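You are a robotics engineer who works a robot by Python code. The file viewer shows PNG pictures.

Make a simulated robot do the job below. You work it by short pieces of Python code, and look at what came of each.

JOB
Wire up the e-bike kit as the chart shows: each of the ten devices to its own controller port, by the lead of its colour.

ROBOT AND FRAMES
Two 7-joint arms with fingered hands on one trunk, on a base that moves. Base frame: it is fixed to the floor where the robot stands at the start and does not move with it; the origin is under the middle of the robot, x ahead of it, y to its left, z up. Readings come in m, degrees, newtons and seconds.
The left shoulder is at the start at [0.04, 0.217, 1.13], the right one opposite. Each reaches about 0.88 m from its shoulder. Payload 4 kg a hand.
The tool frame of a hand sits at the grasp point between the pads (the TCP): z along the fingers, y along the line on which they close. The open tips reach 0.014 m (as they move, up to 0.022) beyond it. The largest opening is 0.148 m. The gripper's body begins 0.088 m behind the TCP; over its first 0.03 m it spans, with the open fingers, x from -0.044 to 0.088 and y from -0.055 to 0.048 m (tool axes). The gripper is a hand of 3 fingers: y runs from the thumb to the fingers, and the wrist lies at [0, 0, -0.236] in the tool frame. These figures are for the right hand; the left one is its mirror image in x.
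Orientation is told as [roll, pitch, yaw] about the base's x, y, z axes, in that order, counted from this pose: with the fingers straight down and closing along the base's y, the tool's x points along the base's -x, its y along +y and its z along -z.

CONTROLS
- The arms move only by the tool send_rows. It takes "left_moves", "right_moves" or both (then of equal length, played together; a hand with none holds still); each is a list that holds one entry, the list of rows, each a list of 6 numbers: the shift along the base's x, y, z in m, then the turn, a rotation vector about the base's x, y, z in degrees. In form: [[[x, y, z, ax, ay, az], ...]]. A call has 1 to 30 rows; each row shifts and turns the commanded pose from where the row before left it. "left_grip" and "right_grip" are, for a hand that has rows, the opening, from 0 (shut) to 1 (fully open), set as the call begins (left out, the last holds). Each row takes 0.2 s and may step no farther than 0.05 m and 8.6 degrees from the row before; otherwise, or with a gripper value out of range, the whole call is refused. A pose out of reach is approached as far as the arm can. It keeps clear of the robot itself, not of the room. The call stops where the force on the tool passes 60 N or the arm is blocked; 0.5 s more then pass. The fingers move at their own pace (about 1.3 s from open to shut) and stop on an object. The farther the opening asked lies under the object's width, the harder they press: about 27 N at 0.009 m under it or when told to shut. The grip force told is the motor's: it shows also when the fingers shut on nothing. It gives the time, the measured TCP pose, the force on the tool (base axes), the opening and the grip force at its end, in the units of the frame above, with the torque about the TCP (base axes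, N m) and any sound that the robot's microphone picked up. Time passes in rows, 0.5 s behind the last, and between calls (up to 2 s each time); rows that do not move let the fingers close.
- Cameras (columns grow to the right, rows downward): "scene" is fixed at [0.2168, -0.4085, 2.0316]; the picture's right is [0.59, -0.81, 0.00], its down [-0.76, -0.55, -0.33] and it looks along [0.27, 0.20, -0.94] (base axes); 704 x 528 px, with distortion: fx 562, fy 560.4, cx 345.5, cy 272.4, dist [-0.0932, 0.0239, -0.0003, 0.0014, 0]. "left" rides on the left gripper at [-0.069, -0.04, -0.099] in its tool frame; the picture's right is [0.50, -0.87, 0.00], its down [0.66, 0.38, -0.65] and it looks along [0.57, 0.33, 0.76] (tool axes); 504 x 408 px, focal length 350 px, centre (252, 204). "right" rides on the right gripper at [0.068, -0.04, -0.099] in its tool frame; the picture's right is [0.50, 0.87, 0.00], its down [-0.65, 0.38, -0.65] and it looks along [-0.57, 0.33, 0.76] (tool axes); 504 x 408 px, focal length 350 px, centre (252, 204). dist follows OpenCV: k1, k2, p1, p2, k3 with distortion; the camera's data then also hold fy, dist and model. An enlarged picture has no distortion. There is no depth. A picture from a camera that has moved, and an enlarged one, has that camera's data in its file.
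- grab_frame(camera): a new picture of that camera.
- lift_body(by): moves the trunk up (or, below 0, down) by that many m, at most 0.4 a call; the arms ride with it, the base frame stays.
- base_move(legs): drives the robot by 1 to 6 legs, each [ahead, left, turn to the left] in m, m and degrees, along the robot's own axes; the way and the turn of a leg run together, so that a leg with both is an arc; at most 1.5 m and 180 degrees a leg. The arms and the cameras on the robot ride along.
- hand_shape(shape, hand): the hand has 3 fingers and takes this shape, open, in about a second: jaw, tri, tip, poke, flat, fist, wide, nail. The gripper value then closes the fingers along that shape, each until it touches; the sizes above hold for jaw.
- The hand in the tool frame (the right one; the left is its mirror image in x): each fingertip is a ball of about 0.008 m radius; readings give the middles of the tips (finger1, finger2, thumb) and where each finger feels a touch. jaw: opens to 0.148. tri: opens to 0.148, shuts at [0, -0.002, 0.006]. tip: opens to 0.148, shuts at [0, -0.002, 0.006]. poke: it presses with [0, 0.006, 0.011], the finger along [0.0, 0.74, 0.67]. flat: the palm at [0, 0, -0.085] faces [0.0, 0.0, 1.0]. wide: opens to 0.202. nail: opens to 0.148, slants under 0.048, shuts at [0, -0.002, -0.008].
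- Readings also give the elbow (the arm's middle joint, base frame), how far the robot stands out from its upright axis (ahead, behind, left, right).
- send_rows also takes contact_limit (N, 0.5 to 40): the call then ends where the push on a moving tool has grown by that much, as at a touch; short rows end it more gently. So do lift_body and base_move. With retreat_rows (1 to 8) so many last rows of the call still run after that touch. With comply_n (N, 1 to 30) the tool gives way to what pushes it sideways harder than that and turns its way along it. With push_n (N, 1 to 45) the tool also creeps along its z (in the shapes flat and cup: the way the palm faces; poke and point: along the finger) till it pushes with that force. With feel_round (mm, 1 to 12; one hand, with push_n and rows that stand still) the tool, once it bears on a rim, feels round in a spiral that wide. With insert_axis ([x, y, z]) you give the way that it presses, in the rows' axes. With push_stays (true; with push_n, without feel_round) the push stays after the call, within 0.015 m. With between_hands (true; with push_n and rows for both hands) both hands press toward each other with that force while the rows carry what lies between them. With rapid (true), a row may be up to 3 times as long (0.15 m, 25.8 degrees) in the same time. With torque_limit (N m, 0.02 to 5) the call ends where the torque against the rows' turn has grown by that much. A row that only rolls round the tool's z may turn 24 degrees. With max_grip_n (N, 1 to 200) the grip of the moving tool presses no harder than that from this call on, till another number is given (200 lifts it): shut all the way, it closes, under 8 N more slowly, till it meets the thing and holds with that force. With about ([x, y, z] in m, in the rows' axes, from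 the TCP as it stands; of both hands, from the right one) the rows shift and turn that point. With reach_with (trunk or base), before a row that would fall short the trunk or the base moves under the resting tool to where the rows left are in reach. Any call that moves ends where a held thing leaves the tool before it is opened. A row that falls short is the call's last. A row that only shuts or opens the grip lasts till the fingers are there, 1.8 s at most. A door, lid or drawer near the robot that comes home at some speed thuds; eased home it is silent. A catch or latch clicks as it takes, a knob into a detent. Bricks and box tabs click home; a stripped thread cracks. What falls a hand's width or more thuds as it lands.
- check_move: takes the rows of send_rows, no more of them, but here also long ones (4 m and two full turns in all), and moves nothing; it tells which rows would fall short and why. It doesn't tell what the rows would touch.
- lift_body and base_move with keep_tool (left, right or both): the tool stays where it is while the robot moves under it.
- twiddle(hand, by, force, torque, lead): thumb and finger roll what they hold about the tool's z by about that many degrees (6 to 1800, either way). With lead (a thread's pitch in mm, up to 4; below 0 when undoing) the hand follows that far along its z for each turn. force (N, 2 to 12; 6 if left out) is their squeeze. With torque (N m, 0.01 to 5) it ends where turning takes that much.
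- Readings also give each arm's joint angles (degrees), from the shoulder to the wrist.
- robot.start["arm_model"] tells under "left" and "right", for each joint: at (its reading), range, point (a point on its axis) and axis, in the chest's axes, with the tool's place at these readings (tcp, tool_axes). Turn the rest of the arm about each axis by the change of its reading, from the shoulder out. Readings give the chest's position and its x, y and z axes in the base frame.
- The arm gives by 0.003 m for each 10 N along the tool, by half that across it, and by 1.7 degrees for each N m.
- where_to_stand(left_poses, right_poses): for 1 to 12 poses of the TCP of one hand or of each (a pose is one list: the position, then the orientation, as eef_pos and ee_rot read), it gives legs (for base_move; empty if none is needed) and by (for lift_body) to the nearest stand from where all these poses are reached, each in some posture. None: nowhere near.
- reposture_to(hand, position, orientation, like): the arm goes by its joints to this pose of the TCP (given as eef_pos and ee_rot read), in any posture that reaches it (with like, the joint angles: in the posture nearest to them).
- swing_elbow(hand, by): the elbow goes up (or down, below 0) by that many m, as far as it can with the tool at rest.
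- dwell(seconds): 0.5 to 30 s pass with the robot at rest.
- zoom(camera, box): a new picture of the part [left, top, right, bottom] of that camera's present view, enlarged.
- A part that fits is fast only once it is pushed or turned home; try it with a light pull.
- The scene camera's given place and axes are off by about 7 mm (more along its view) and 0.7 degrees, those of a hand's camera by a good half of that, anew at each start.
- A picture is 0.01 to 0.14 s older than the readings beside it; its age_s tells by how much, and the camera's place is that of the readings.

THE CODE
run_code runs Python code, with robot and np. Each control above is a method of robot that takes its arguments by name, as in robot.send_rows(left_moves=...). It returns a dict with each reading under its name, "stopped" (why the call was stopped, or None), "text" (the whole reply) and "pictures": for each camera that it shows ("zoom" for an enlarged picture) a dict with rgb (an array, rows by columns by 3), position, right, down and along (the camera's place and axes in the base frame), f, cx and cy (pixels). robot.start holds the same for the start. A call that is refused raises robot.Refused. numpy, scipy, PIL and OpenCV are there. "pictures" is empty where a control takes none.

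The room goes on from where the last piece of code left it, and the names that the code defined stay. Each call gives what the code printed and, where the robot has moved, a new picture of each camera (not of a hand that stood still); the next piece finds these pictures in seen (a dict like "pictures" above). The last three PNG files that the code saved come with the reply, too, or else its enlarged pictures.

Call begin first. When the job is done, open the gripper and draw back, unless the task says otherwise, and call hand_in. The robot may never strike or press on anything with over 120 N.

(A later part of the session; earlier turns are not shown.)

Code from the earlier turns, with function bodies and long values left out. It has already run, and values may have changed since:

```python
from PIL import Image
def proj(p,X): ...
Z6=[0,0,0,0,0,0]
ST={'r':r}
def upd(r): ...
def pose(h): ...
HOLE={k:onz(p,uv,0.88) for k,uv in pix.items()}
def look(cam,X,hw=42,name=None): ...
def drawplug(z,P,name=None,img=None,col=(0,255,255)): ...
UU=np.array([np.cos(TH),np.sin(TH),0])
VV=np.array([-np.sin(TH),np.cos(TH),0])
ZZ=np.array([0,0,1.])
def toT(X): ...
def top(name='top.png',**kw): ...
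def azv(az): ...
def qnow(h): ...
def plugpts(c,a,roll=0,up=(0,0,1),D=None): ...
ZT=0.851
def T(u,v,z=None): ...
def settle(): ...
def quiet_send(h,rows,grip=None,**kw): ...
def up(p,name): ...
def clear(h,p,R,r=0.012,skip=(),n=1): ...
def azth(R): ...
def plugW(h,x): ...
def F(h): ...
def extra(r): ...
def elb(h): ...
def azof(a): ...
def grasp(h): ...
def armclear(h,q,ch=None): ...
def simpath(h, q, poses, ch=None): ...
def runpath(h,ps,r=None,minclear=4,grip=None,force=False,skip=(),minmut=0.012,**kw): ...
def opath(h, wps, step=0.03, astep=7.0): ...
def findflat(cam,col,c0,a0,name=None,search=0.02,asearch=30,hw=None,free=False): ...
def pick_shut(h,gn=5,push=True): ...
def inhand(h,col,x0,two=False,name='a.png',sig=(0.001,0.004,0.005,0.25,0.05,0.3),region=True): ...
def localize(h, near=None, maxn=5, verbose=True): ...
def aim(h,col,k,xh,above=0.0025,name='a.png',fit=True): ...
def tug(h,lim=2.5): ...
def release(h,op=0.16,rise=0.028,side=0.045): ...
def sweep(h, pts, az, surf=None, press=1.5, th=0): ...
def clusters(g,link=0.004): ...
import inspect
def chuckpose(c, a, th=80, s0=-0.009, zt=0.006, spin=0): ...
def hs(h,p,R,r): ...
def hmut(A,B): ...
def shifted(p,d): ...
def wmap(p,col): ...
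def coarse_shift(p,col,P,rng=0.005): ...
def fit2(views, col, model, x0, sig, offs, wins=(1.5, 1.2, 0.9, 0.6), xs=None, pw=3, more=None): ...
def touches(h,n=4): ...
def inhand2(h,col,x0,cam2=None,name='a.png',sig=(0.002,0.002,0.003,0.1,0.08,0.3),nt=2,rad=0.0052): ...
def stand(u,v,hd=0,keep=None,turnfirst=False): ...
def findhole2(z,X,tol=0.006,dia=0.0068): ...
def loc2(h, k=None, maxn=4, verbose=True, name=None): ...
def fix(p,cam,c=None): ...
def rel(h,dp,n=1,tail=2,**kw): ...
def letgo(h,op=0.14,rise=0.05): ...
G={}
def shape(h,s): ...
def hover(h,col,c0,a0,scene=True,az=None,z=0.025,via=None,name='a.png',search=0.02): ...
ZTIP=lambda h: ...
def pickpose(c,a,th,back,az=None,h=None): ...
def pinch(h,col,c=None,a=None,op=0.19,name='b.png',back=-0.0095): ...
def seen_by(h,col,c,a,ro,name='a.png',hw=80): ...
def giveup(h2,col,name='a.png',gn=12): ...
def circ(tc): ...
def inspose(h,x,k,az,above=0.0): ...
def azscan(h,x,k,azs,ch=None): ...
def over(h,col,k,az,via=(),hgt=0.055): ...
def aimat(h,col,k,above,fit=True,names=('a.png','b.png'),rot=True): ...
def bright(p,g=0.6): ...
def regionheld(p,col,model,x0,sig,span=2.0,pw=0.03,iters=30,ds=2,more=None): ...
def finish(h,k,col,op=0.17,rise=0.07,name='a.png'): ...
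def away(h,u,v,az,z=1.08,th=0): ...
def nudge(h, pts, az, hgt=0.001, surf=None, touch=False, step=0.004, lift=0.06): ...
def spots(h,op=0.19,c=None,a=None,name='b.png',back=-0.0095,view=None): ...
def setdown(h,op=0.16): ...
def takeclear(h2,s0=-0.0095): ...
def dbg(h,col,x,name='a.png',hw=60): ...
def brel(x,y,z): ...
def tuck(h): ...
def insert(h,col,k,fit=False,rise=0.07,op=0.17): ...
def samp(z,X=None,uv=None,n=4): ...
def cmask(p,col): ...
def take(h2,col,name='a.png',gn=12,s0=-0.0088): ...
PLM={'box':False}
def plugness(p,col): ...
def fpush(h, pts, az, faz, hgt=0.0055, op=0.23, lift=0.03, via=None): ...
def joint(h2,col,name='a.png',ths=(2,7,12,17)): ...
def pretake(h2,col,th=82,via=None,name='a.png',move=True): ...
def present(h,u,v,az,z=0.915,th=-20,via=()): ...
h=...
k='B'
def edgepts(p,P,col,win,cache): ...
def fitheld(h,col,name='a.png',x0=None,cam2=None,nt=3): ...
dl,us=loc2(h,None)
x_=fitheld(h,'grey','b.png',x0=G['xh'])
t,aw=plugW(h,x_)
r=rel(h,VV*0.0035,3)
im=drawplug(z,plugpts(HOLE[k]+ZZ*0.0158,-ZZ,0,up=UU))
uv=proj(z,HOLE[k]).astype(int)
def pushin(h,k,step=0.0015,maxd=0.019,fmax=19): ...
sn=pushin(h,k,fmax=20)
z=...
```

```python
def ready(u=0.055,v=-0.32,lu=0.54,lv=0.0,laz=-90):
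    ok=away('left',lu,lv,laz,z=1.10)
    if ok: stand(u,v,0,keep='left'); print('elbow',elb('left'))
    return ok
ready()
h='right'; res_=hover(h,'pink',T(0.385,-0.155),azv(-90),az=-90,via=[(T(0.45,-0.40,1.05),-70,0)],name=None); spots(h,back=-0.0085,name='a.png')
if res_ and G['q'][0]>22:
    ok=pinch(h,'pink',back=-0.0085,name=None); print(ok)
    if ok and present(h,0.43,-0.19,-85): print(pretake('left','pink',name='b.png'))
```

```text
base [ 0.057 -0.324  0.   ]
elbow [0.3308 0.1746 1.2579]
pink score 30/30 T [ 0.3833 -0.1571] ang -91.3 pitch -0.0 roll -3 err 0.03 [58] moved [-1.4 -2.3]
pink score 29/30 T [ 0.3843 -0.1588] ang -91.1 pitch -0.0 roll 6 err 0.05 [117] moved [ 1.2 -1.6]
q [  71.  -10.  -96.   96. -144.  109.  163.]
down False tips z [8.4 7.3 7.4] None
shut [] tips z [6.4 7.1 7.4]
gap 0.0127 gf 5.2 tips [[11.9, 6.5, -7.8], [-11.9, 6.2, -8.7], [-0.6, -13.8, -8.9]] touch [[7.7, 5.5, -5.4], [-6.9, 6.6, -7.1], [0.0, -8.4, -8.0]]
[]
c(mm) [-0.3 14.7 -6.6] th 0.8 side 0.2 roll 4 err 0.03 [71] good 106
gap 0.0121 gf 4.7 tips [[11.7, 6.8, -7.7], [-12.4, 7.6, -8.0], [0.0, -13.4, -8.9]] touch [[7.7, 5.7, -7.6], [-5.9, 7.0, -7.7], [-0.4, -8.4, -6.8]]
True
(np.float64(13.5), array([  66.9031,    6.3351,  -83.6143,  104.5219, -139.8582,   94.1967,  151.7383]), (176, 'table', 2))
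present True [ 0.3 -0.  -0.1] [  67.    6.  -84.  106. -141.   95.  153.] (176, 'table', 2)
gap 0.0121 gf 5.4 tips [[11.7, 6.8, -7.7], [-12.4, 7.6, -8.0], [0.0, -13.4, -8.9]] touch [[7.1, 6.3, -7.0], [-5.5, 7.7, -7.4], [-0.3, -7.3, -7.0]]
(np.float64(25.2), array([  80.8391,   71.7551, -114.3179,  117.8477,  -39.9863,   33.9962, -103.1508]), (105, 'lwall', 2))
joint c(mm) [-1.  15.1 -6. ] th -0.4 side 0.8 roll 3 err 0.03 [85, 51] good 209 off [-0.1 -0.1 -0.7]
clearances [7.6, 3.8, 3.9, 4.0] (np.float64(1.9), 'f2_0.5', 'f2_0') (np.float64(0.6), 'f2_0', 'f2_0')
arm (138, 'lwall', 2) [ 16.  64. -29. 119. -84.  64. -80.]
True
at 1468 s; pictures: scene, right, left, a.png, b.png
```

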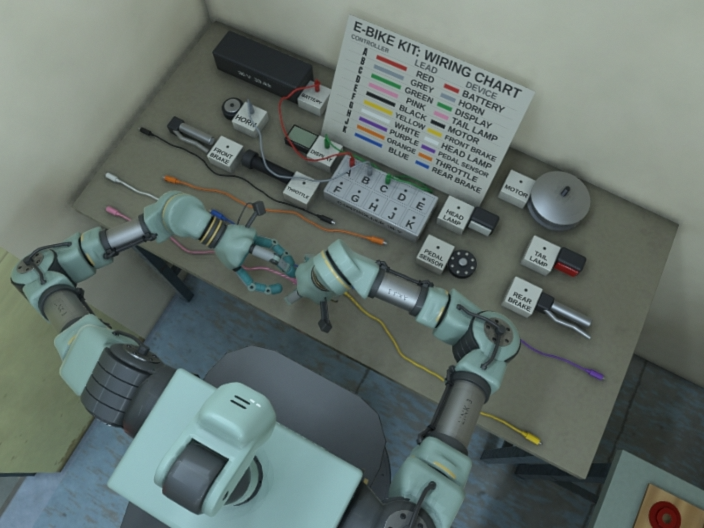

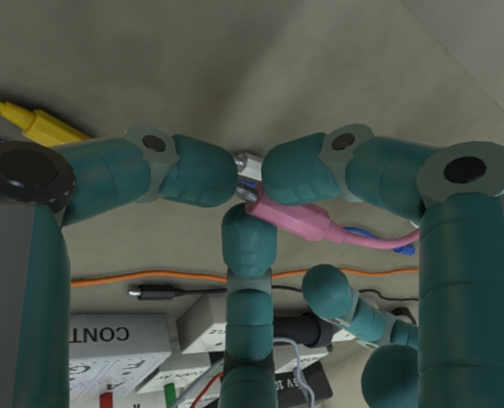

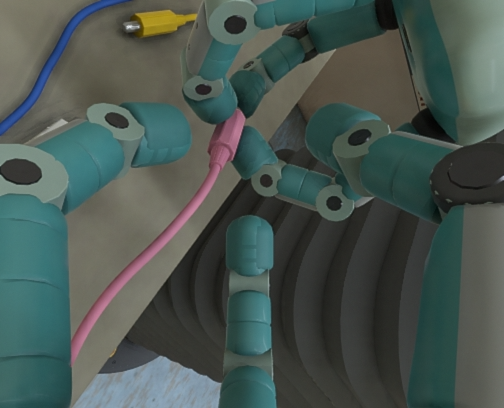

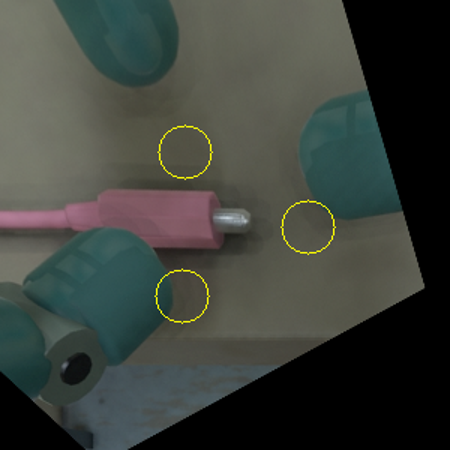

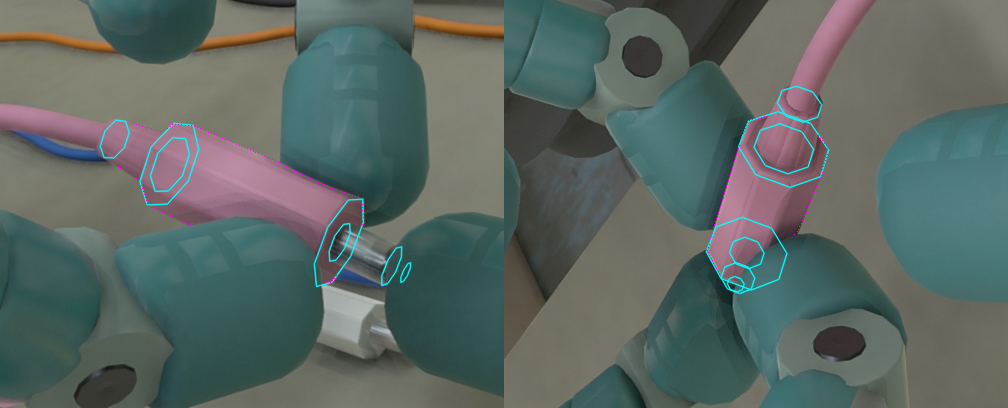

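```python
exec(inspect.getsource(tuck).replace("brel(0.44,0.27*sg,1.13)","brel(0.43,0.29*sg,1.18)"))
def rightoff():
    p,R=pose('right'); a_,t_=azth(R); a_=(a_+180)%360-180; u,v,_=toT(p); ok=runpath('right',opath('right',[(T(u,v-0.05,1.05),a_*0.9,-10)])); return ok and tuck('right')
def lmove(wp,step=0.015,astep=5,**kw):
    ps=opath('left',wp,step=step,astep=astep); sm=simpath('left',qnow('left'),ps)
    ok=runpath('left',ps,r=0.013,**kw); print('lmove',ok,'sim',sm[0],sm[2],'| F',F('left').round(1),qnow('left').round(0),armclear('left',qnow('left'))); return ok
ok=take('left','pink',name='a.png',s0=-0.0092); print(ok)
if ok and rightoff():
    ok=lmove([(T(0.43,-0.16,0.98),-85,50),(T(0.44,-0.10,1.14),-75,25),(T(0.44,-0.03,1.30),-60,10),(T(0.44,0.0,1.40),-50,5)],step=0.012); grasp('left')
```

```text
gap 0.0091 gf 3.7 tips [[-9.1, 6.1, 5.9], [12.0, 6.4, 5.8], [0.0, -13.0, 6.0]] touch [[-4.3, 3.2, 4.7], [7.3, 2.7, 5.1], [1.0, -6.7, 8.0]]
[-0.   0.3 -1. ] [ 0.1 -0.7  0.9]
gap 0.0095 gf 8.9 tips [[-7.2, 5.6, 5.3], [11.9, 6.2, 5.7], [0.0, -13.0, 6.0]] touch [[-2.7, 2.5, 4.8], [7.4, 2.6, 4.9], [0.8, -7.5, 6.2]]
c(mm) [ 1.3 -1.2 14.8] th 84.4 side -1.4 roll -0 tip [ 0.7 -3.5 38.1] err 0.06 [74] good 79 grip at -9.4
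True
tuck True [ 0.3052 -0.8157  1.3593] (406, 'table', 0)
lmove True sim 13.1 (123, 'lwall', 2) | F [-0.2 -0.3  0. ] [ 154.   47. -112.   82. -118.  158.  -80.] (213, 'lwall', 2)
gap 0.0097 gf 8.0 tips [[-9.4, 6.1, 5.1], [10.7, 7.3, 4.9], [0.0, -13.0, 6.0]] touch [[-3.8, 3.2, 5.2], [6.9, 2.3, 5.2], [1.8, -8.8, 6.1]]
at 1497 s; pictures: scene, right, left, a.png
```

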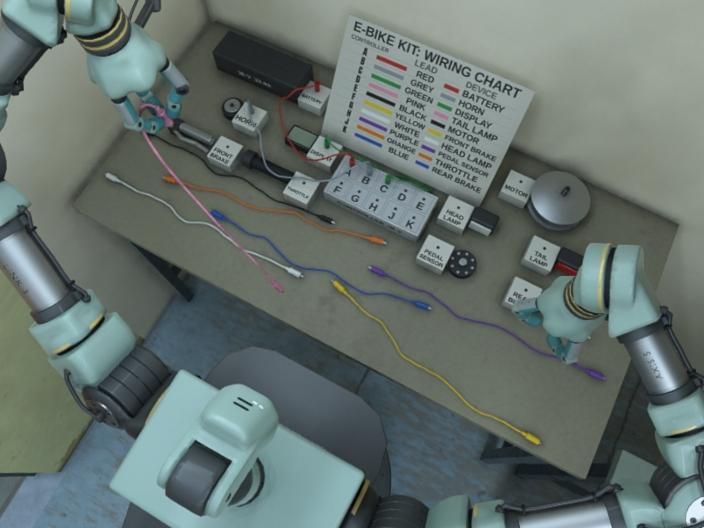

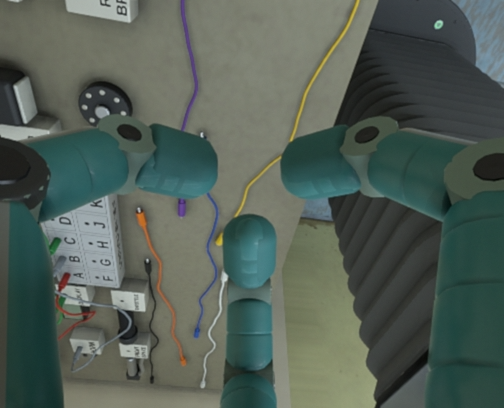

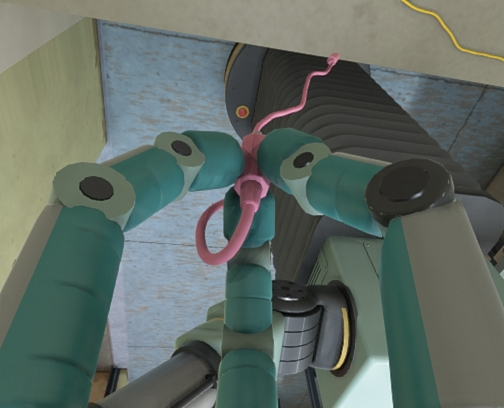

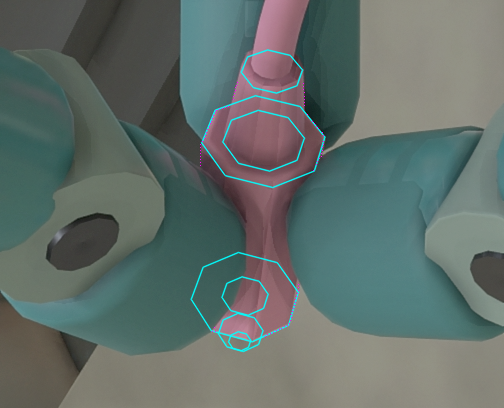

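```python
upd(robot.dwell(seconds=6))
ok=lmove([(T(0.50,-0.16,1.40),0,0),(T(0.51,-0.28,1.40),55,0)],step=0.01,astep=4)
stand(0.08,-0.50,0,keep='left'); stand(0.08,-0.50,-30,keep='left')
ok=lmove([(T(0.49,-0.555,1.375),55,0)],step=0.01,astep=4)
upd(robot.dwell(seconds=4)); print(toT(pose('right')[0]),elb('right'))
zs=look('scene',T(0.47,-0.59,0.90),70,'a.png')
```

```text
lmove True sim 10.7 (222, 'lwall', 2) | F [-0.  -0.4 -0.7] [ 140.    6. -102.   55. -106.  149.   47.] (429, 'bwall', 5)
base [ 0.075 -0.506 -0.3  ]
['cut short: leg 2']
base [  0.084  -0.498 -20.2  ]
lmove True sim 3.7 (406, 'table', 0) | F [ 0.5 -0.  -0.3] [ 138.   20.  -93.   80. -102.  142.   86.] (407, 'table', 0)
[ 0.3897 -0.9196  1.1823] [ 0.145  -1.0472  1.3524]
at 1535 s; pictures: scene, right, left, a.png
```

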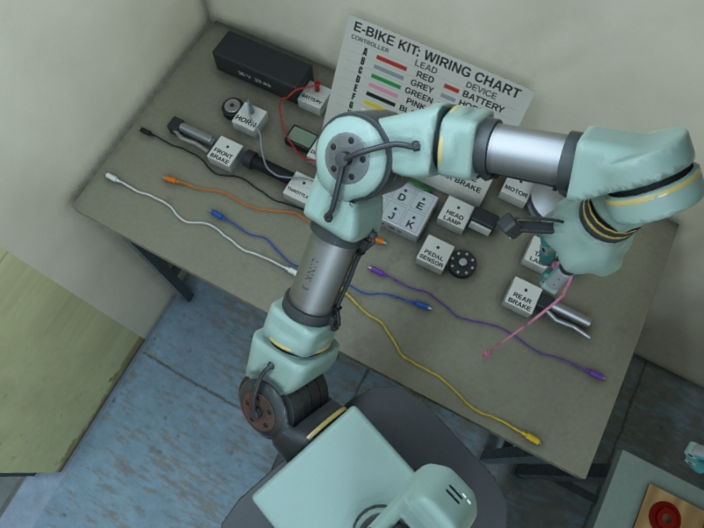

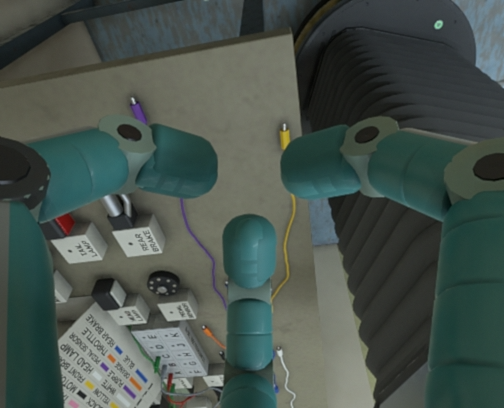

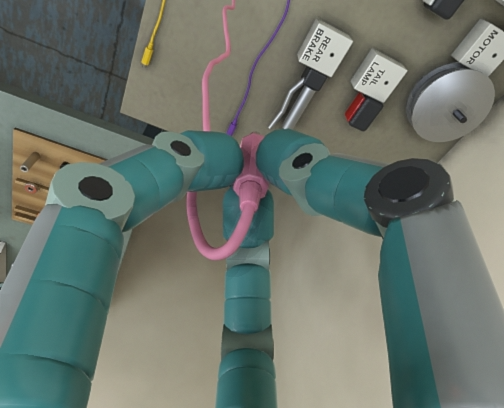

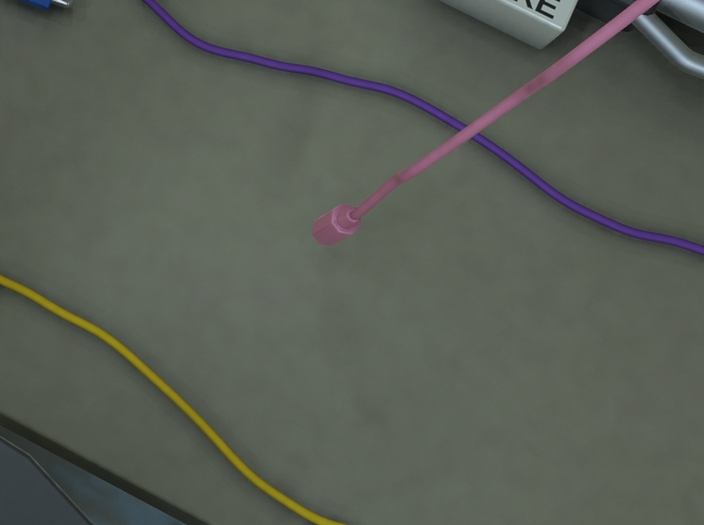

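```python
def laydown(uc,vc,k,hang=0.452,ex=0.04,upto=0.345):
    h='left'; az=azth(pose(h)[1])[0]; az=(az+180)%360-180; C=T(uc,vc,ZT); d=HOLE[k]-C; d[2]=0; L=np.linalg.norm(d); d/=L
    H0=C-d*0.055+azv(az)*ex+ZZ*(hang+0.0235); print('distance',round(L,3),'heading',round(azof(d)))
    ok=lmove([(H0+ZZ*0.03,az,0)],step=0.008)
    if not ok: return False
    upd(robot.dwell(seconds=2))
    pr=[(0,0.012,0),(0.02,-0.002,0),(0.07,-0.012,0),(0.15,-0.04,0),(0.23,-0.085,-2),(0.30,-0.15,-4),(0.345,-0.22,-5)]
    return lmove([(H0+d*s+ZZ*dz,az,t) for s,dz,t in pr if s<=upto],step=0.01)
ok=laydown(0.475,-0.58,'D')
stand(0.085,-0.48,-35,keep='left')
h='left';k='D'
print([(az_,clear(h,*inspose(h,G['xh'],k,az_,-0.0099),0.019,skip=('ctrl',))[0][0]) for az_ in range(20,71,10)])
look('scene',T(0.58,-0.45,0.87),110,'a.png');
```

```text
distance 0.41 heading 49
lmove True sim 22.9 (403, 'table', 0) | F [ 0.  -0.1 -0.5] [ 134.   16.  -87.   83. -100.  138.   97.] (403, 'table', 0)
lmove True sim 22.8 (236, 'bwall', 5) | F [-0.1 -0.1 -0.2] [ 111.   56. -103.   88. -112.  115.   68.] (244, 'bwall', 5)
base [  0.084  -0.484 -34.8  ]
[(20, 16.4), (30, 22.0), (40, 16.7), (50, 10.2), (60, 3.8), (70, -2.4)]
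at 1556 s; pictures: scene, right, left, a.png
```

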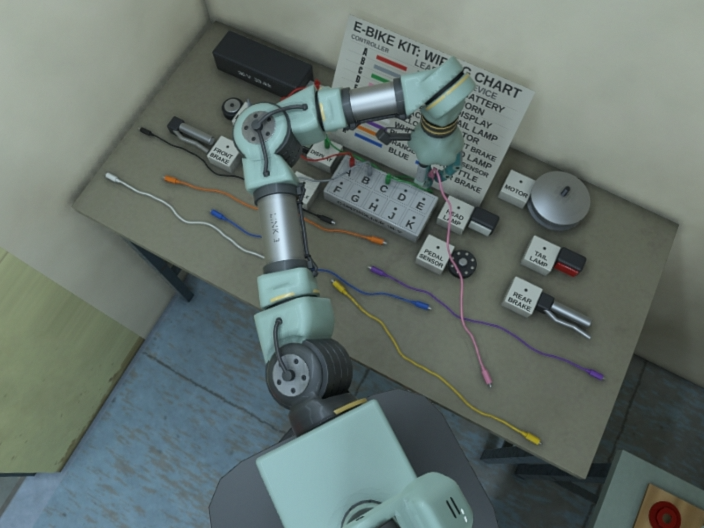

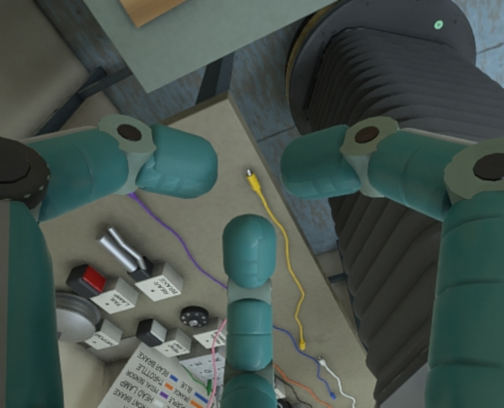

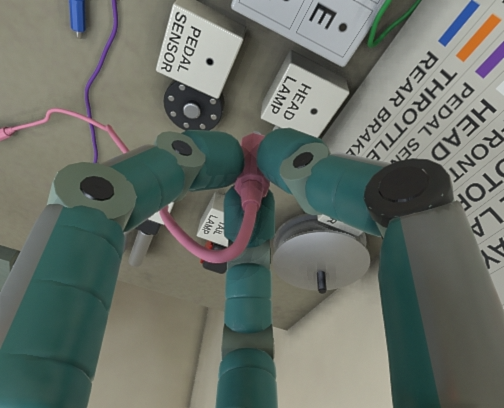

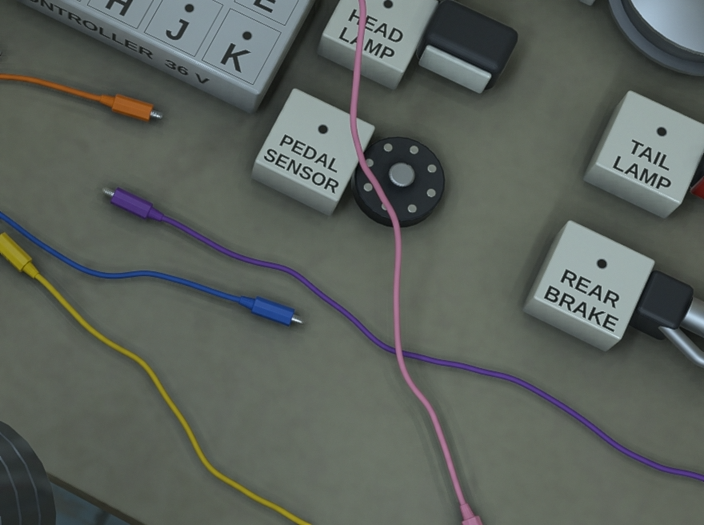

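```python
def approach(h,col,k,az,via=(),hgt=0.05,names=('a.png','b.png')):
    if not over(h,col,k,az,via=via,hgt=hgt): return False
    ok=aimat(h,col,k,0.02,fit=False,names=(None,None))
    PLM['box']=True
    try: G['xh']=fitheld(h,col,names[1],x0=G['xh'])
    finally: PLM['box']=False
    look('scene',HOLE[k],58,names[0]); return ok
def insert(h,col,k,fit=False,rise=0.07,op=0.16):
    if not aimat(h,col,k,0.003,fit=fit,names=(None,None)): return False
    G['above']=0.003; sn=pushin(h,k,fmax=15.5)
    if not sn and G['f']>14:
        f=F(h); print('retry, side force',f.round(1)); n=np.linalg.norm(f[:2])
        rel(h,[0,0,0.005],2)
        if n>0.7: rel(h,np.r_[f[:2]/n*0.002,0],2)
        G['above']=-0.008; sn=pushin(h,k,fmax=17)
    if not sn: grasp(h); up(look(h,HOLE[k]+[0,0,0.015],70),'b.png'); look('scene',HOLE[k],58,'a.png'); return False
    return finish(h,k,col,op=op,rise=rise)
print(approach(h,'pink',k,35))
```

```text
(np.float64(25.2), array([ 111.0257,   76.913 , -121.2718,   83.5671, -107.3386,   96.0052,   44.6925]), (153, 'chart', 5))
arm (156, 'chart', 5) [ 101.   79. -108.   84. -112.  100.   43.]
loc [ 1.5 -1.3  0.4] [('D', [1.5, -1.5], 6.5, 60), ('J', [0.9, -1.3], 6.6, 60)]
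tip-hole [ 2.1 -0.7 49.4] lean [0.3 0.2]
c(mm) [ 1.5 -0.5 15.8] th 88.3 side -0.2 roll 1 tip [ 1.4 -1.2 39.3] err 0.05 [72] good 73 grip at -10.0
True
at 1564 s; pictures: scene, left, b.png, a.png
```

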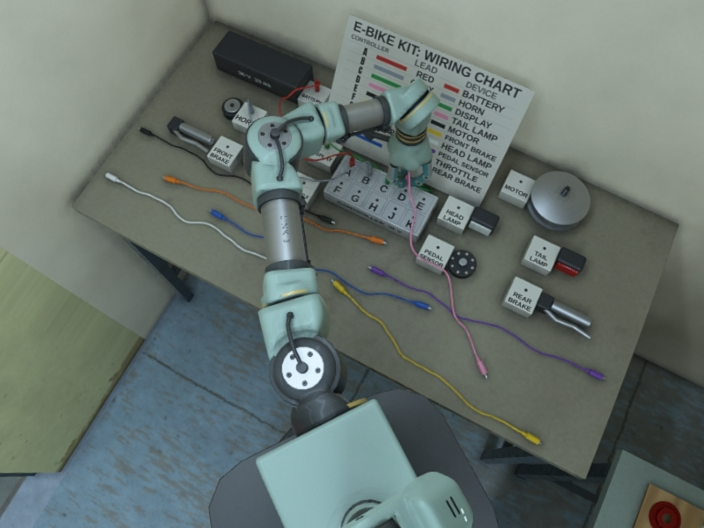

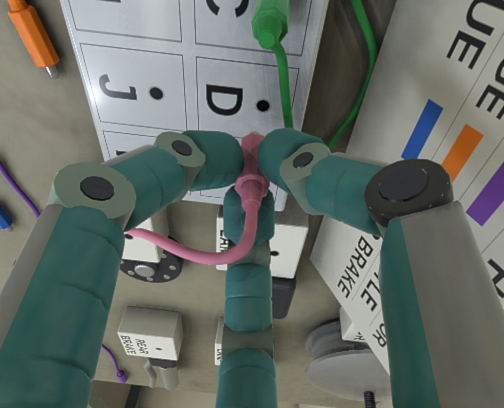

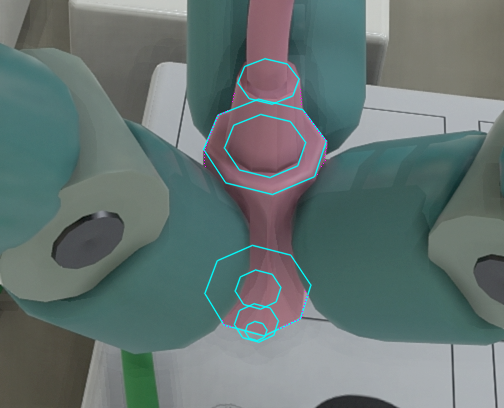

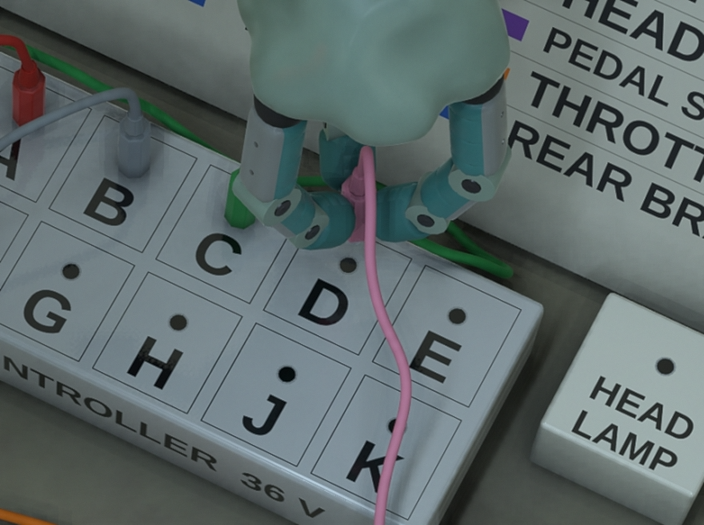

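```python
ok=insert(h,'pink',k); print(ok)
if ok:
    print(away('left',0.56,-0.28,-70,z=1.10)); stand(0.06,-0.45,-5,keep='left')
    c,a,*_=findflat('scene','pink',T(0.465,-0.60),azv(-130),None,search=0.035,asearch=40)
    res_=hover('right','pink',c,a,scene=False,az=-120,via=[(T(0.46,-0.68,1.05),-80,0)],name=None); spots('right',back=-0.0085,name='b.png')
```

```text
loc [ 0.4 -0.4  1. ] [('D', [0.5, -1.0], 6.5, 60), ('J', [-0.2, -0.9], 6.6, 60), ('head', [0.4, -2.2], 6.7, 44), ('pedal', [-0.7, -1.9], 6.6, 42)]
tip-hole [-2.2 -2.6 20.5] lean [-2.7 -3.4]
1.5:-0.2(-0.2,0.3) 0.0:-0.4(0.6,-0.0) -1.5:-0.1(-0.0,-0.0) -3.0:-0.1(0.0,-0.1) -4.3:0.8(0.4,0.1) -5.0:3.3(0.6,0.2) -6.1:4.5(0.2,0.3) -7.2:5.9(0.6,0.1) -8.4:6.9(0.6,0.3) -9.2:9.2(0.9,0.6) -10.5:10.1(0.5,1.0) -11.6:11.5(0.3,0.8) -13.7:9.5(0.9,0.8) SNAP
pull -2.5 N after 4 mm []
let go None [] [1.1 0.1 0.8]
True
True
base [ 0.061 -0.449 -4.8  ]
pink score 30/30 T [ 0.4868 -0.6215] ang -132.4 pitch -0.0 roll -2 err 0.04 [70] moved [ 24.5 -18.2]
pink score 28/30 T [ 0.4867 -0.6226] ang -132.3 pitch -0.0 roll -0 err 0.03 [134] moved [ 0.1 -1.2]
q [  69.   37.  -84.  113. -144.  110.  168.]
at 1603 s; pictures: scene, right, left, a.png, b.png
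```

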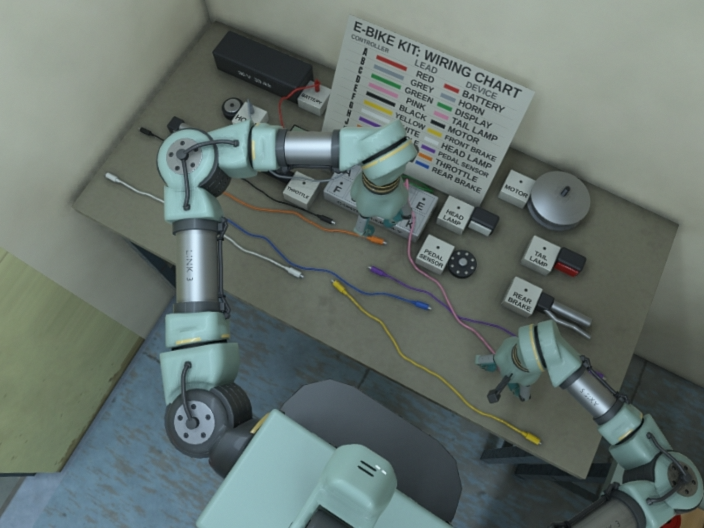

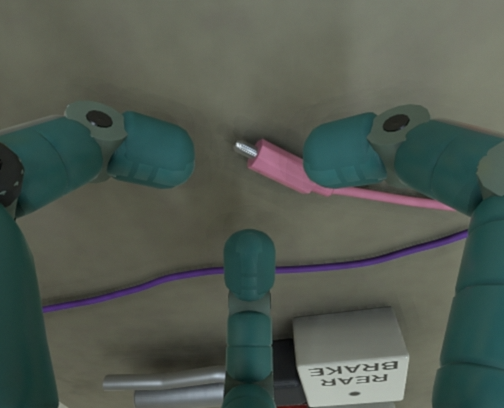

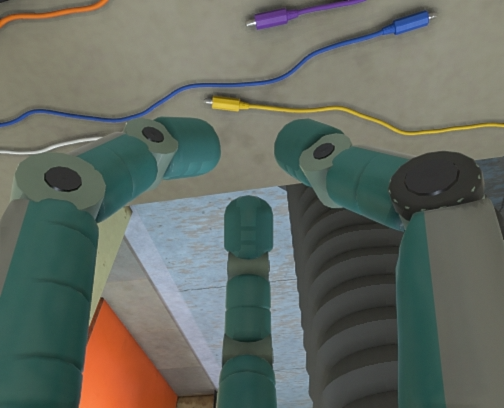

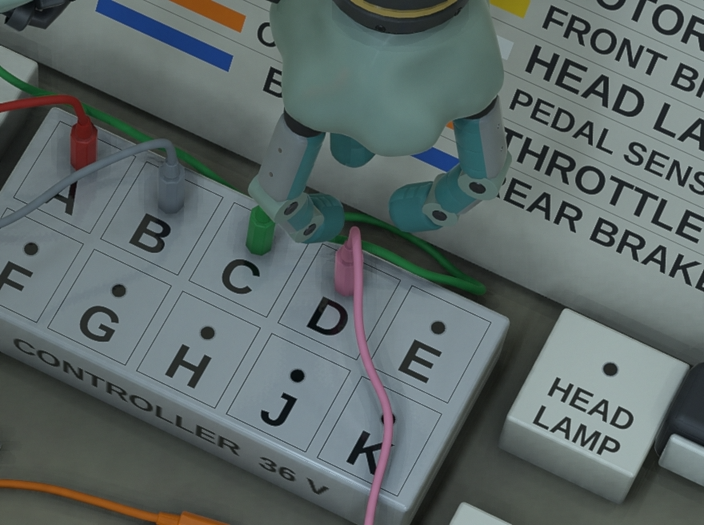

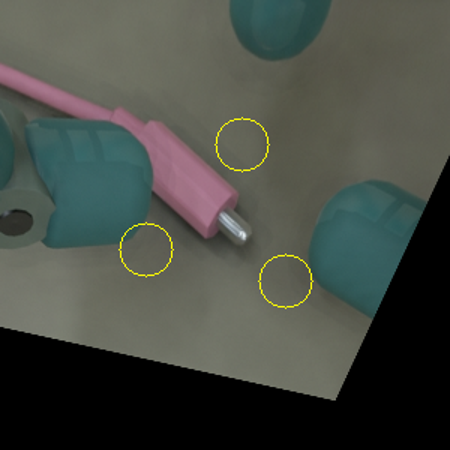

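```python
h='right'; ok=pinch(h,'pink',back=-0.0085,name=None); print(ok)
if ok and present(h,0.47,-0.63,-112): 
    ok=pretake('left','pink',name='b.png',via=[(T(0.53,-0.42,1.04),-105,35)]); print(ok,ST['good'])
```

```text
down True tips z [6.2 6.3 5.6] [[0.0162, 0.0105, 0.0], [-0.0145, 0.0123, 0.0001], None]
shut [] tips z [7.2 7.1 7.2]
gap 0.0122 gf 5.5 tips [[10.4, 5.6, -9.2], [-12.1, 5.8, -9.0], [0.1, -12.6, -9.1]] touch [[7.1, 5.5, -7.1], [-7.8, 5.4, -6.3], [0.1, -6.3, -6.7]]
[]
c(mm) [-0.7 15.9 -7.6] th 0.8 side 0.1 roll -2 err 0.03 [79] good 106
gap 0.0111 gf 5.3 tips [[10.4, 5.6, -9.2], [-11.3, 7.0, -8.6], [0.1, -12.6, -9.1]] touch [[6.3, 6.2, -8.0], [-7.4, 6.7, -8.6], [0.2, -6.6, -6.8]]
True
(np.float64(7.2), array([  62.3986,   49.2892,  -73.6925,  121.7681, -132.5894,   89.0665,  149.921 ]), (175, 'table', 2))
present True [-0.2 -0.1 -0.3] [  63.   50.  -74.  122. -133.   89.  150.] (213, 'table', 2)
gap 0.012 gf 5.2 tips [[11.0, 6.5, -9.4], [-11.3, 7.0, -8.6], [0.1, -12.6, -9.1]] touch [[5.1, 5.5, -8.6], [-6.7, 7.3, -7.8], [-0.1, -6.0, -8.1]]
(np.float64(24.5), array([  90.1004,   18.0625, -122.2338,   88.9166,  -12.5265,   36.4909, -114.4772]), (127, 'pedal', 5))
joint c(mm) [-1.  16.3 -6.8] th -3.1 side 0.6 roll -4 err 0.03 [82, 54] good 204 off [ 0.4 -1.3 -0.7]
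clearances [9.0, 4.7, 4.4, 4.2] (np.float64(2.3), 'f2_0.5', 'f2_0') (np.float64(1.3), 'f2_0', 'f2_0')
arm (130, 'pedal', 5) [ 58.  22. -70.  91. -89.  65. -76.]
True 204
at 1625 s; pictures: scene, right, left, b.png
```

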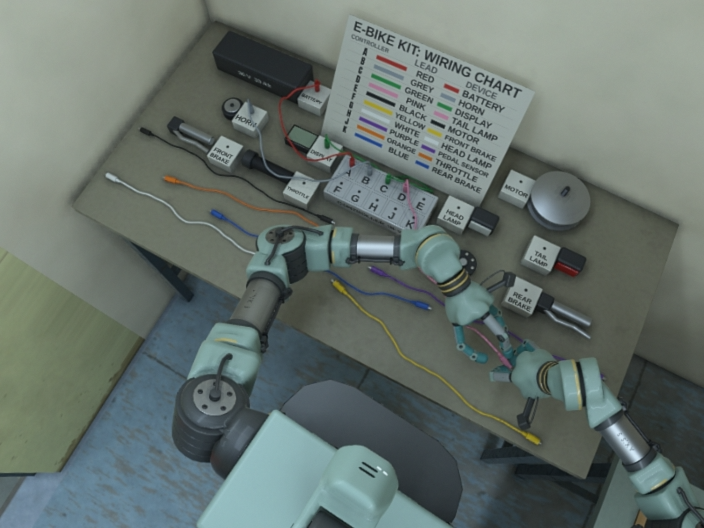

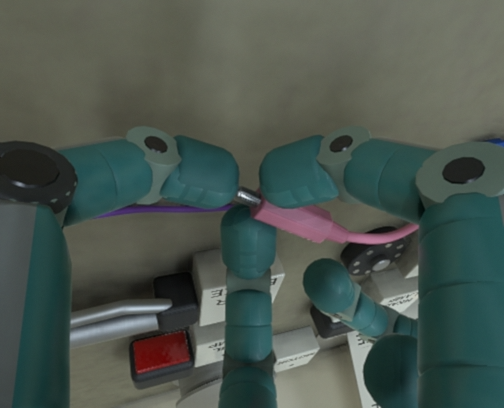

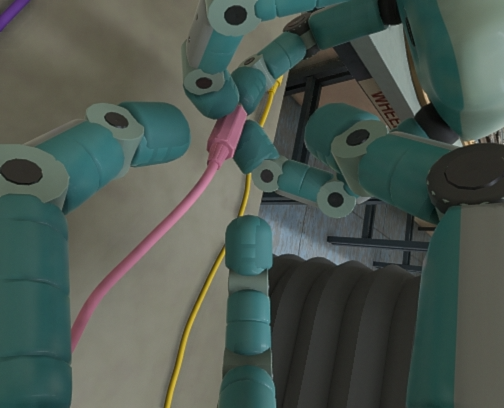

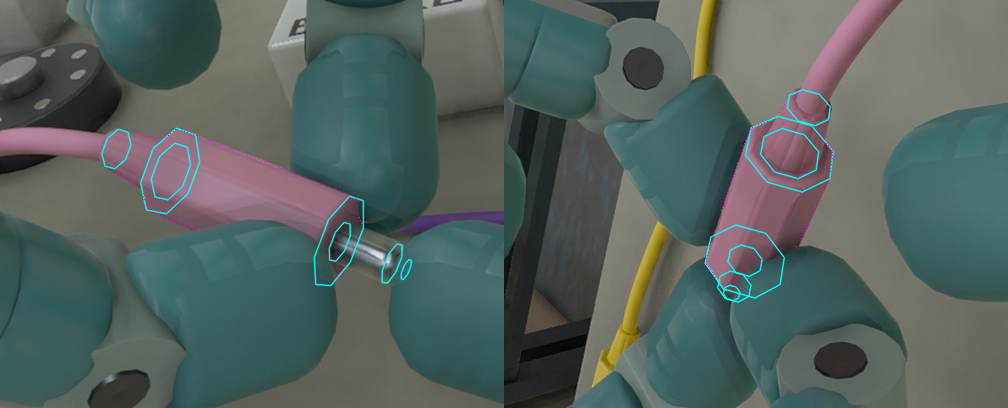

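```python
ok=take('left','pink',name=None,s0=-0.009); print(ok); h='left'
if ok and rightoff():
    ok=lmove([(T(0.50,-0.59,0.99),-112,42),(T(0.58,-0.56,1.10),-112,5)],step=0.02)
    stand(0.09,-0.50,-52,keep='left'); print(toT(pose('right')[0]),elb('right'))
    ok=ok and lmove([(T(0.72,-0.60,1.14),-112,0),(T(0.83,-0.61,1.12),-120,0),(T(0.84,-0.66,1.02),-120,0),(T(0.80,-0.62,1.02),-120,0)],contact_limit=1.5)
    look('scene',T(0.72,-0.45,0.9),110,'a.png')
```

```text
gap 0.0087 gf 3.6 tips [[-10.4, 5.2, 5.6], [9.8, 6.7, 7.1], [0.1, -13.7, 6.0]] touch [[-3.8, 3.3, 4.9], [5.2, 2.3, 6.3], [1.0, -8.8, 7.2]]
[ 0.6 -0.2 -0.5] [-0.7 -0.2  0.8]
gap 0.0086 gf 8.2 tips [[-10.4, 5.1, 4.0], [10.9, 6.5, 5.8], [0.1, -13.7, 6.0]] touch [[-5.6, 2.6, 4.1], [4.6, 2.9, 5.1], [1.0, -7.4, 7.4]]
c(mm) [-0.2 -1.6 14.5] th 83.8 side -0.3 roll -1 tip [-0.3 -4.1 37.9] err 0.06 [77] good 78 grip at -8.5
True
tuck True [ 0.2695 -0.9632  1.3447] (406, 'table', 0)
lmove True sim 23.7 (115, 'pedal', 5) | F [ 0.   0.2 -0.3] [ 106.    1.  -97.   69. -102.  104.  -73.] (352, 'bwall', 5)
base [  0.089  -0.498 -52.6  ]
[ 0.1188 -1.0157  1.182 ] [-0.1527 -1.0018  1.3437]
lmove True sim 20.4 (95, 'bwall', 5) | F [ 0.1 -0.7 -0.2] [ 101.   59. -104.   71. -116.  106.  -90.] (134, 'bwall', 5)
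at 1677 s; pictures: scene, right, left, a.png
```

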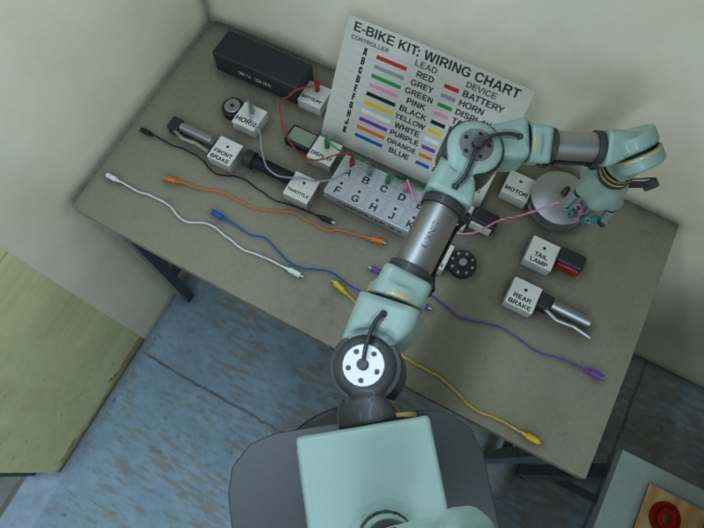

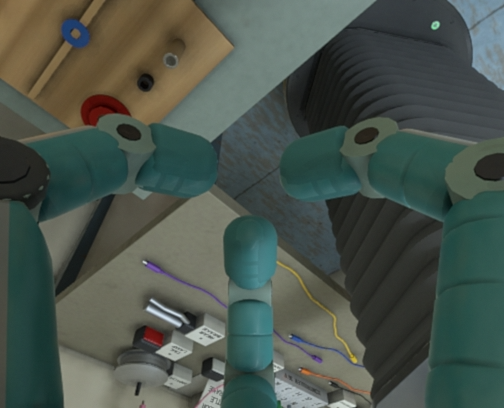

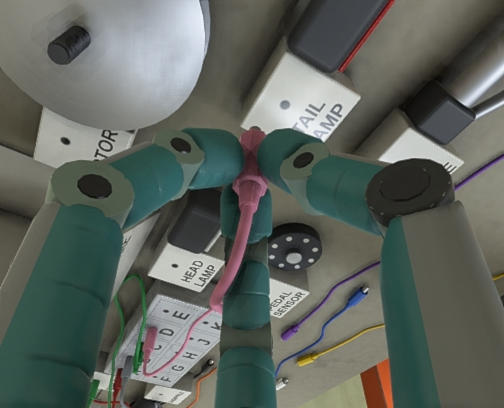

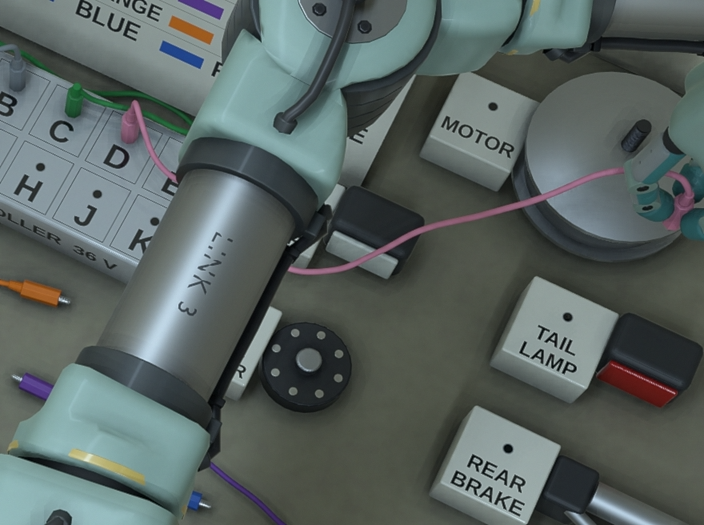

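```python
k='tail'
ok=approach(h,'pink',k,-110,names=(None,'b.png'))
if ok and ST['good']>40: print(insert(h,'pink',k))
```

```text
(np.float64(24.6), array([ 106.3623,   58.7716, -121.5032,   82.7081, -111.225 ,   94.7979,  -65.0493]), (149, 'bwall', 5))
arm (183, 'bwall', 5) [  96.   62. -105.   84. -122.  104.  -68.]
loc [-1.1  0.4  0. ] [('tail', [-1.1, 0.4], 6.7, 33)]
tip-hole [-2.6  0.7 48.2] lean [ 0.2 -0. ]
c(mm) [-0.4 -1.2 14.4] th 85.4 side -2.3 roll 1 tip [-1.4 -3.1 37.8] err 0.05 [73] good 77 grip at -8.6
loc [-2.9  0.9  0.1] [('tail', [-3.0, 0.9], 6.7, 49)]
tip-hole [ 2.2  1.1 21.3] lean [2.6 0.8]
1.5:0.1(-0.1,0.1) 0.0:-0.4(0.4,0.1) -1.5:-0.5(0.1,0.4) -2.9:0.3(0.3,0.1) -3.9:2.1(-0.2,0.5) -5.0:3.4(-0.1,0.3) -6.1:4.6(0.5,0.4) -7.1:6.3(-0.0,0.1) -8.0:8.4(-0.5,0.9) -9.1:9.5(0.0,1.5) -10.3:10.6(-0.1,1.3) -11.9:10.3(-0.0,1.5) -13.8:9.1(-0.1,0.3) SNAP
pull -2.8 N after 4 mm []
let go None [] [-0.6  0.2  1.5]
True
at 1705 s; pictures: scene, left, b.png, a.png
```

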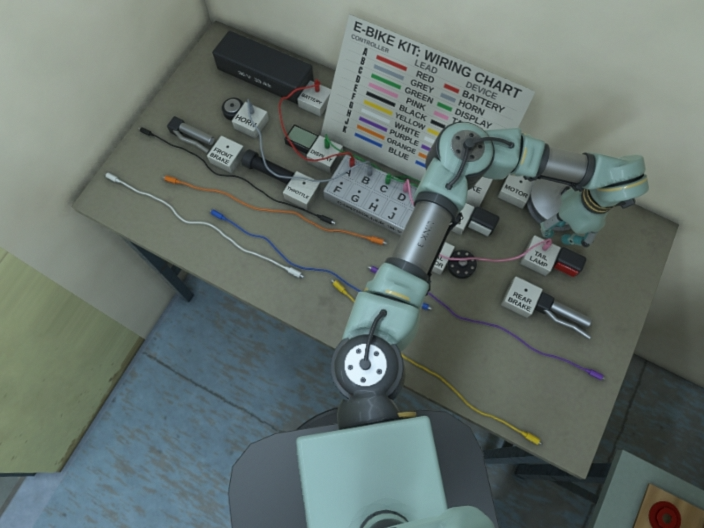

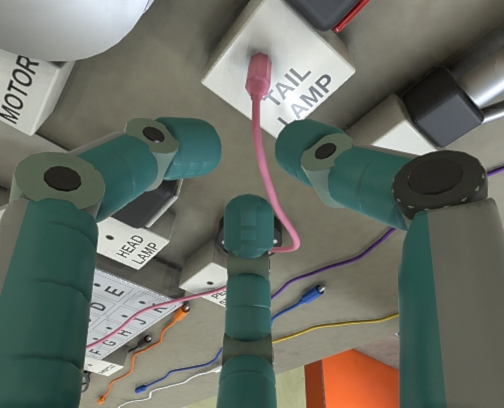

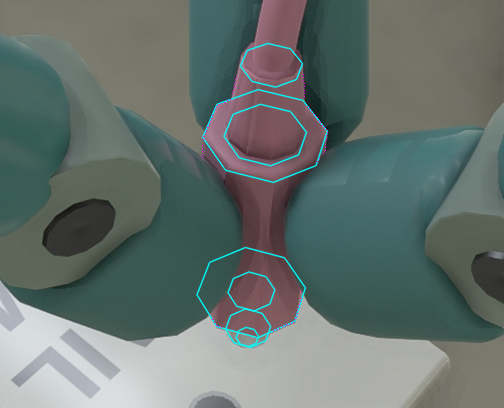

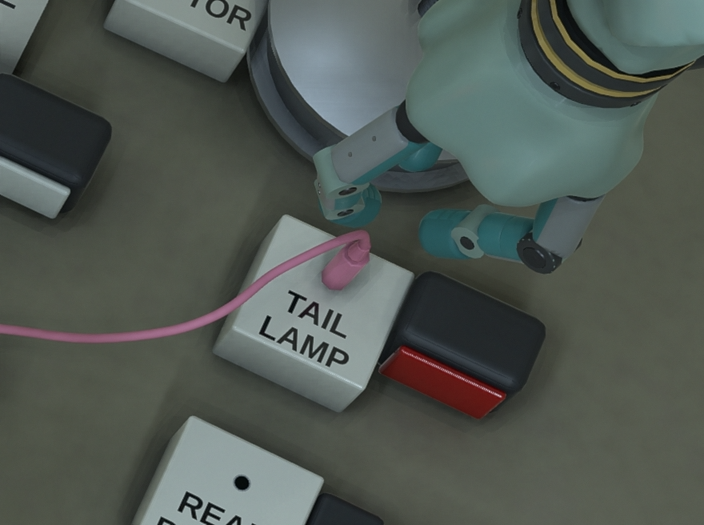

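```python
print(away('left',0.62,-0.45,-90,z=1.12)); stand(0.06,-0.45,-15,keep='left')
print(lmove([(T(0.55,-0.15,1.12),-70,0)],step=0.03)); stand(0.07,-0.30,0,keep='left'); print(lmove([(T(0.50,0.08,1.12),-60,0)],step=0.03))
top('top.png');
```

```text
True
base [  0.057  -0.452 -15.6  ]
lmove True sim 28.1 (308, 'lwall', 2) | F [0.  0.1 0.1] [ 119.   74. -102.  110. -122.  127.  -63.] (304, 'lwall', 2)
True
base [ 0.072 -0.293  0.2  ]
lmove True sim 35.3 (114, 'lwall', 2) | F [-0.3 -0.1 -0.1] [ 115.   67. -101.  109. -118.  122.  -60.] (108, 'lwall', 2)
True
at 1728 s; pictures: scene, right, left, top.png
```

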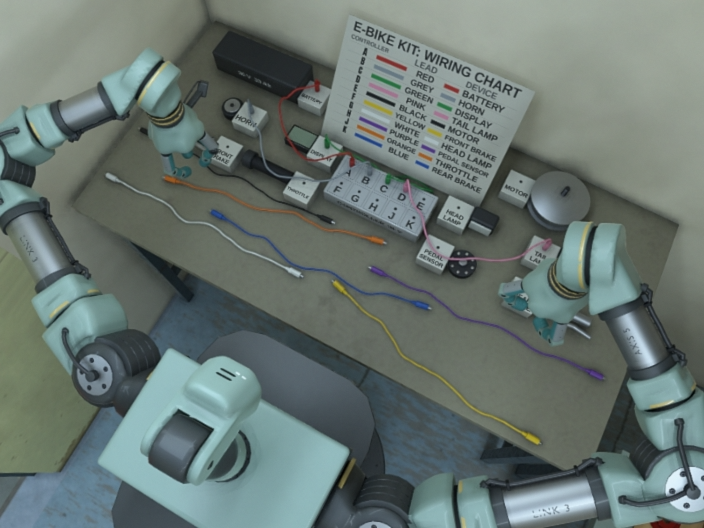

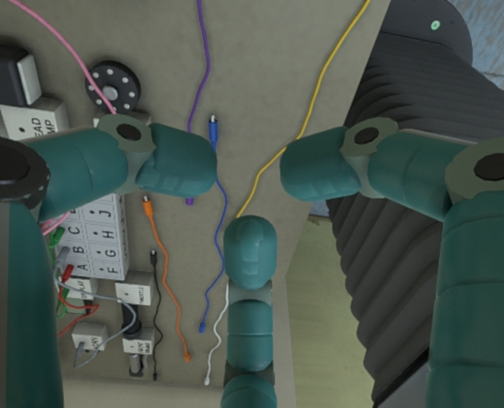

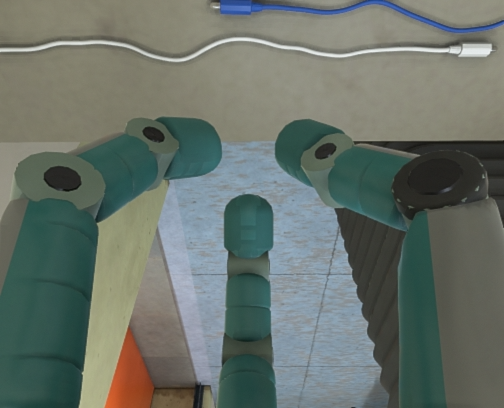

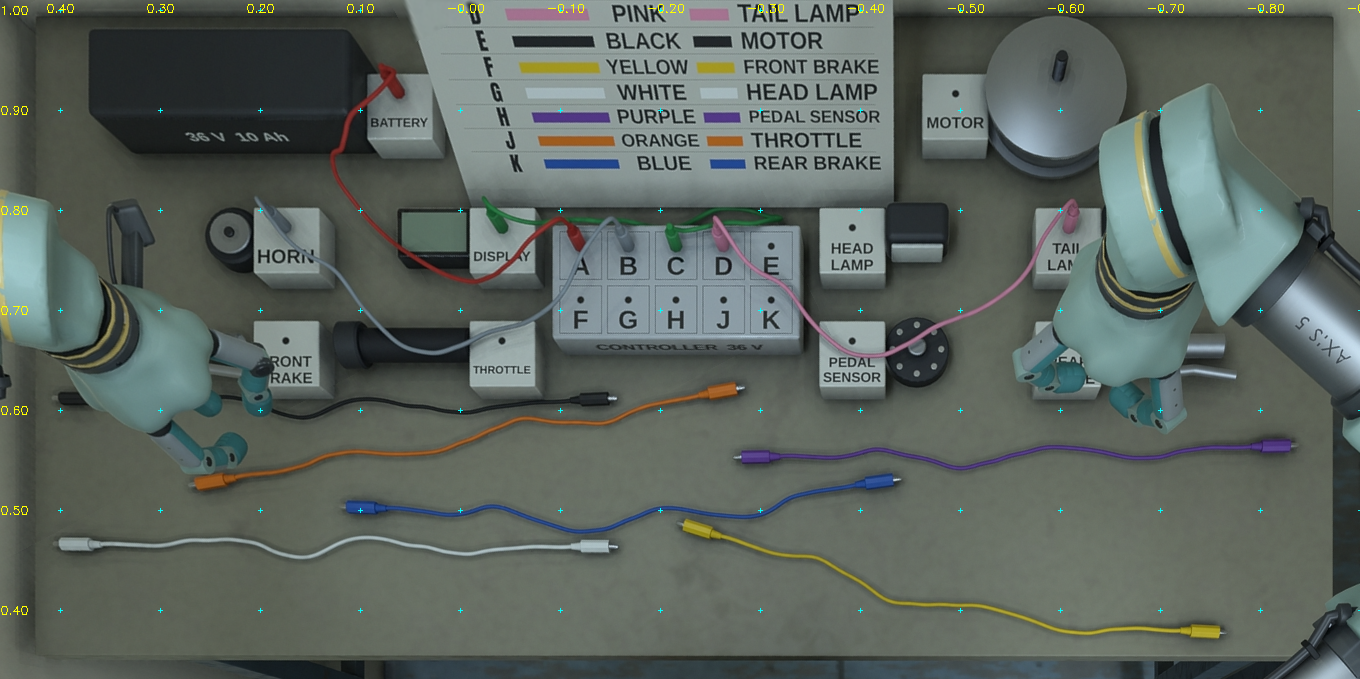

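```python
h='right'; G['h1']=h; shape(h,'tri')
fpush(h,[(0.623,-0.180),(0.552,-0.176)],-60,60,hgt=0.0012,op=0.23,lift=0.07,via=[(T(0.56,-0.35,1.05),-50,0)])
runpath(h,opath(h,[(T(0.52,-0.36,1.02),-60,0)])); look('scene',T(0.57,-0.15),70,'a.png');
```

```text
tips z [8.8 8.1 8.7] False
at 1749 s; pictures: scene, right, a.png
```

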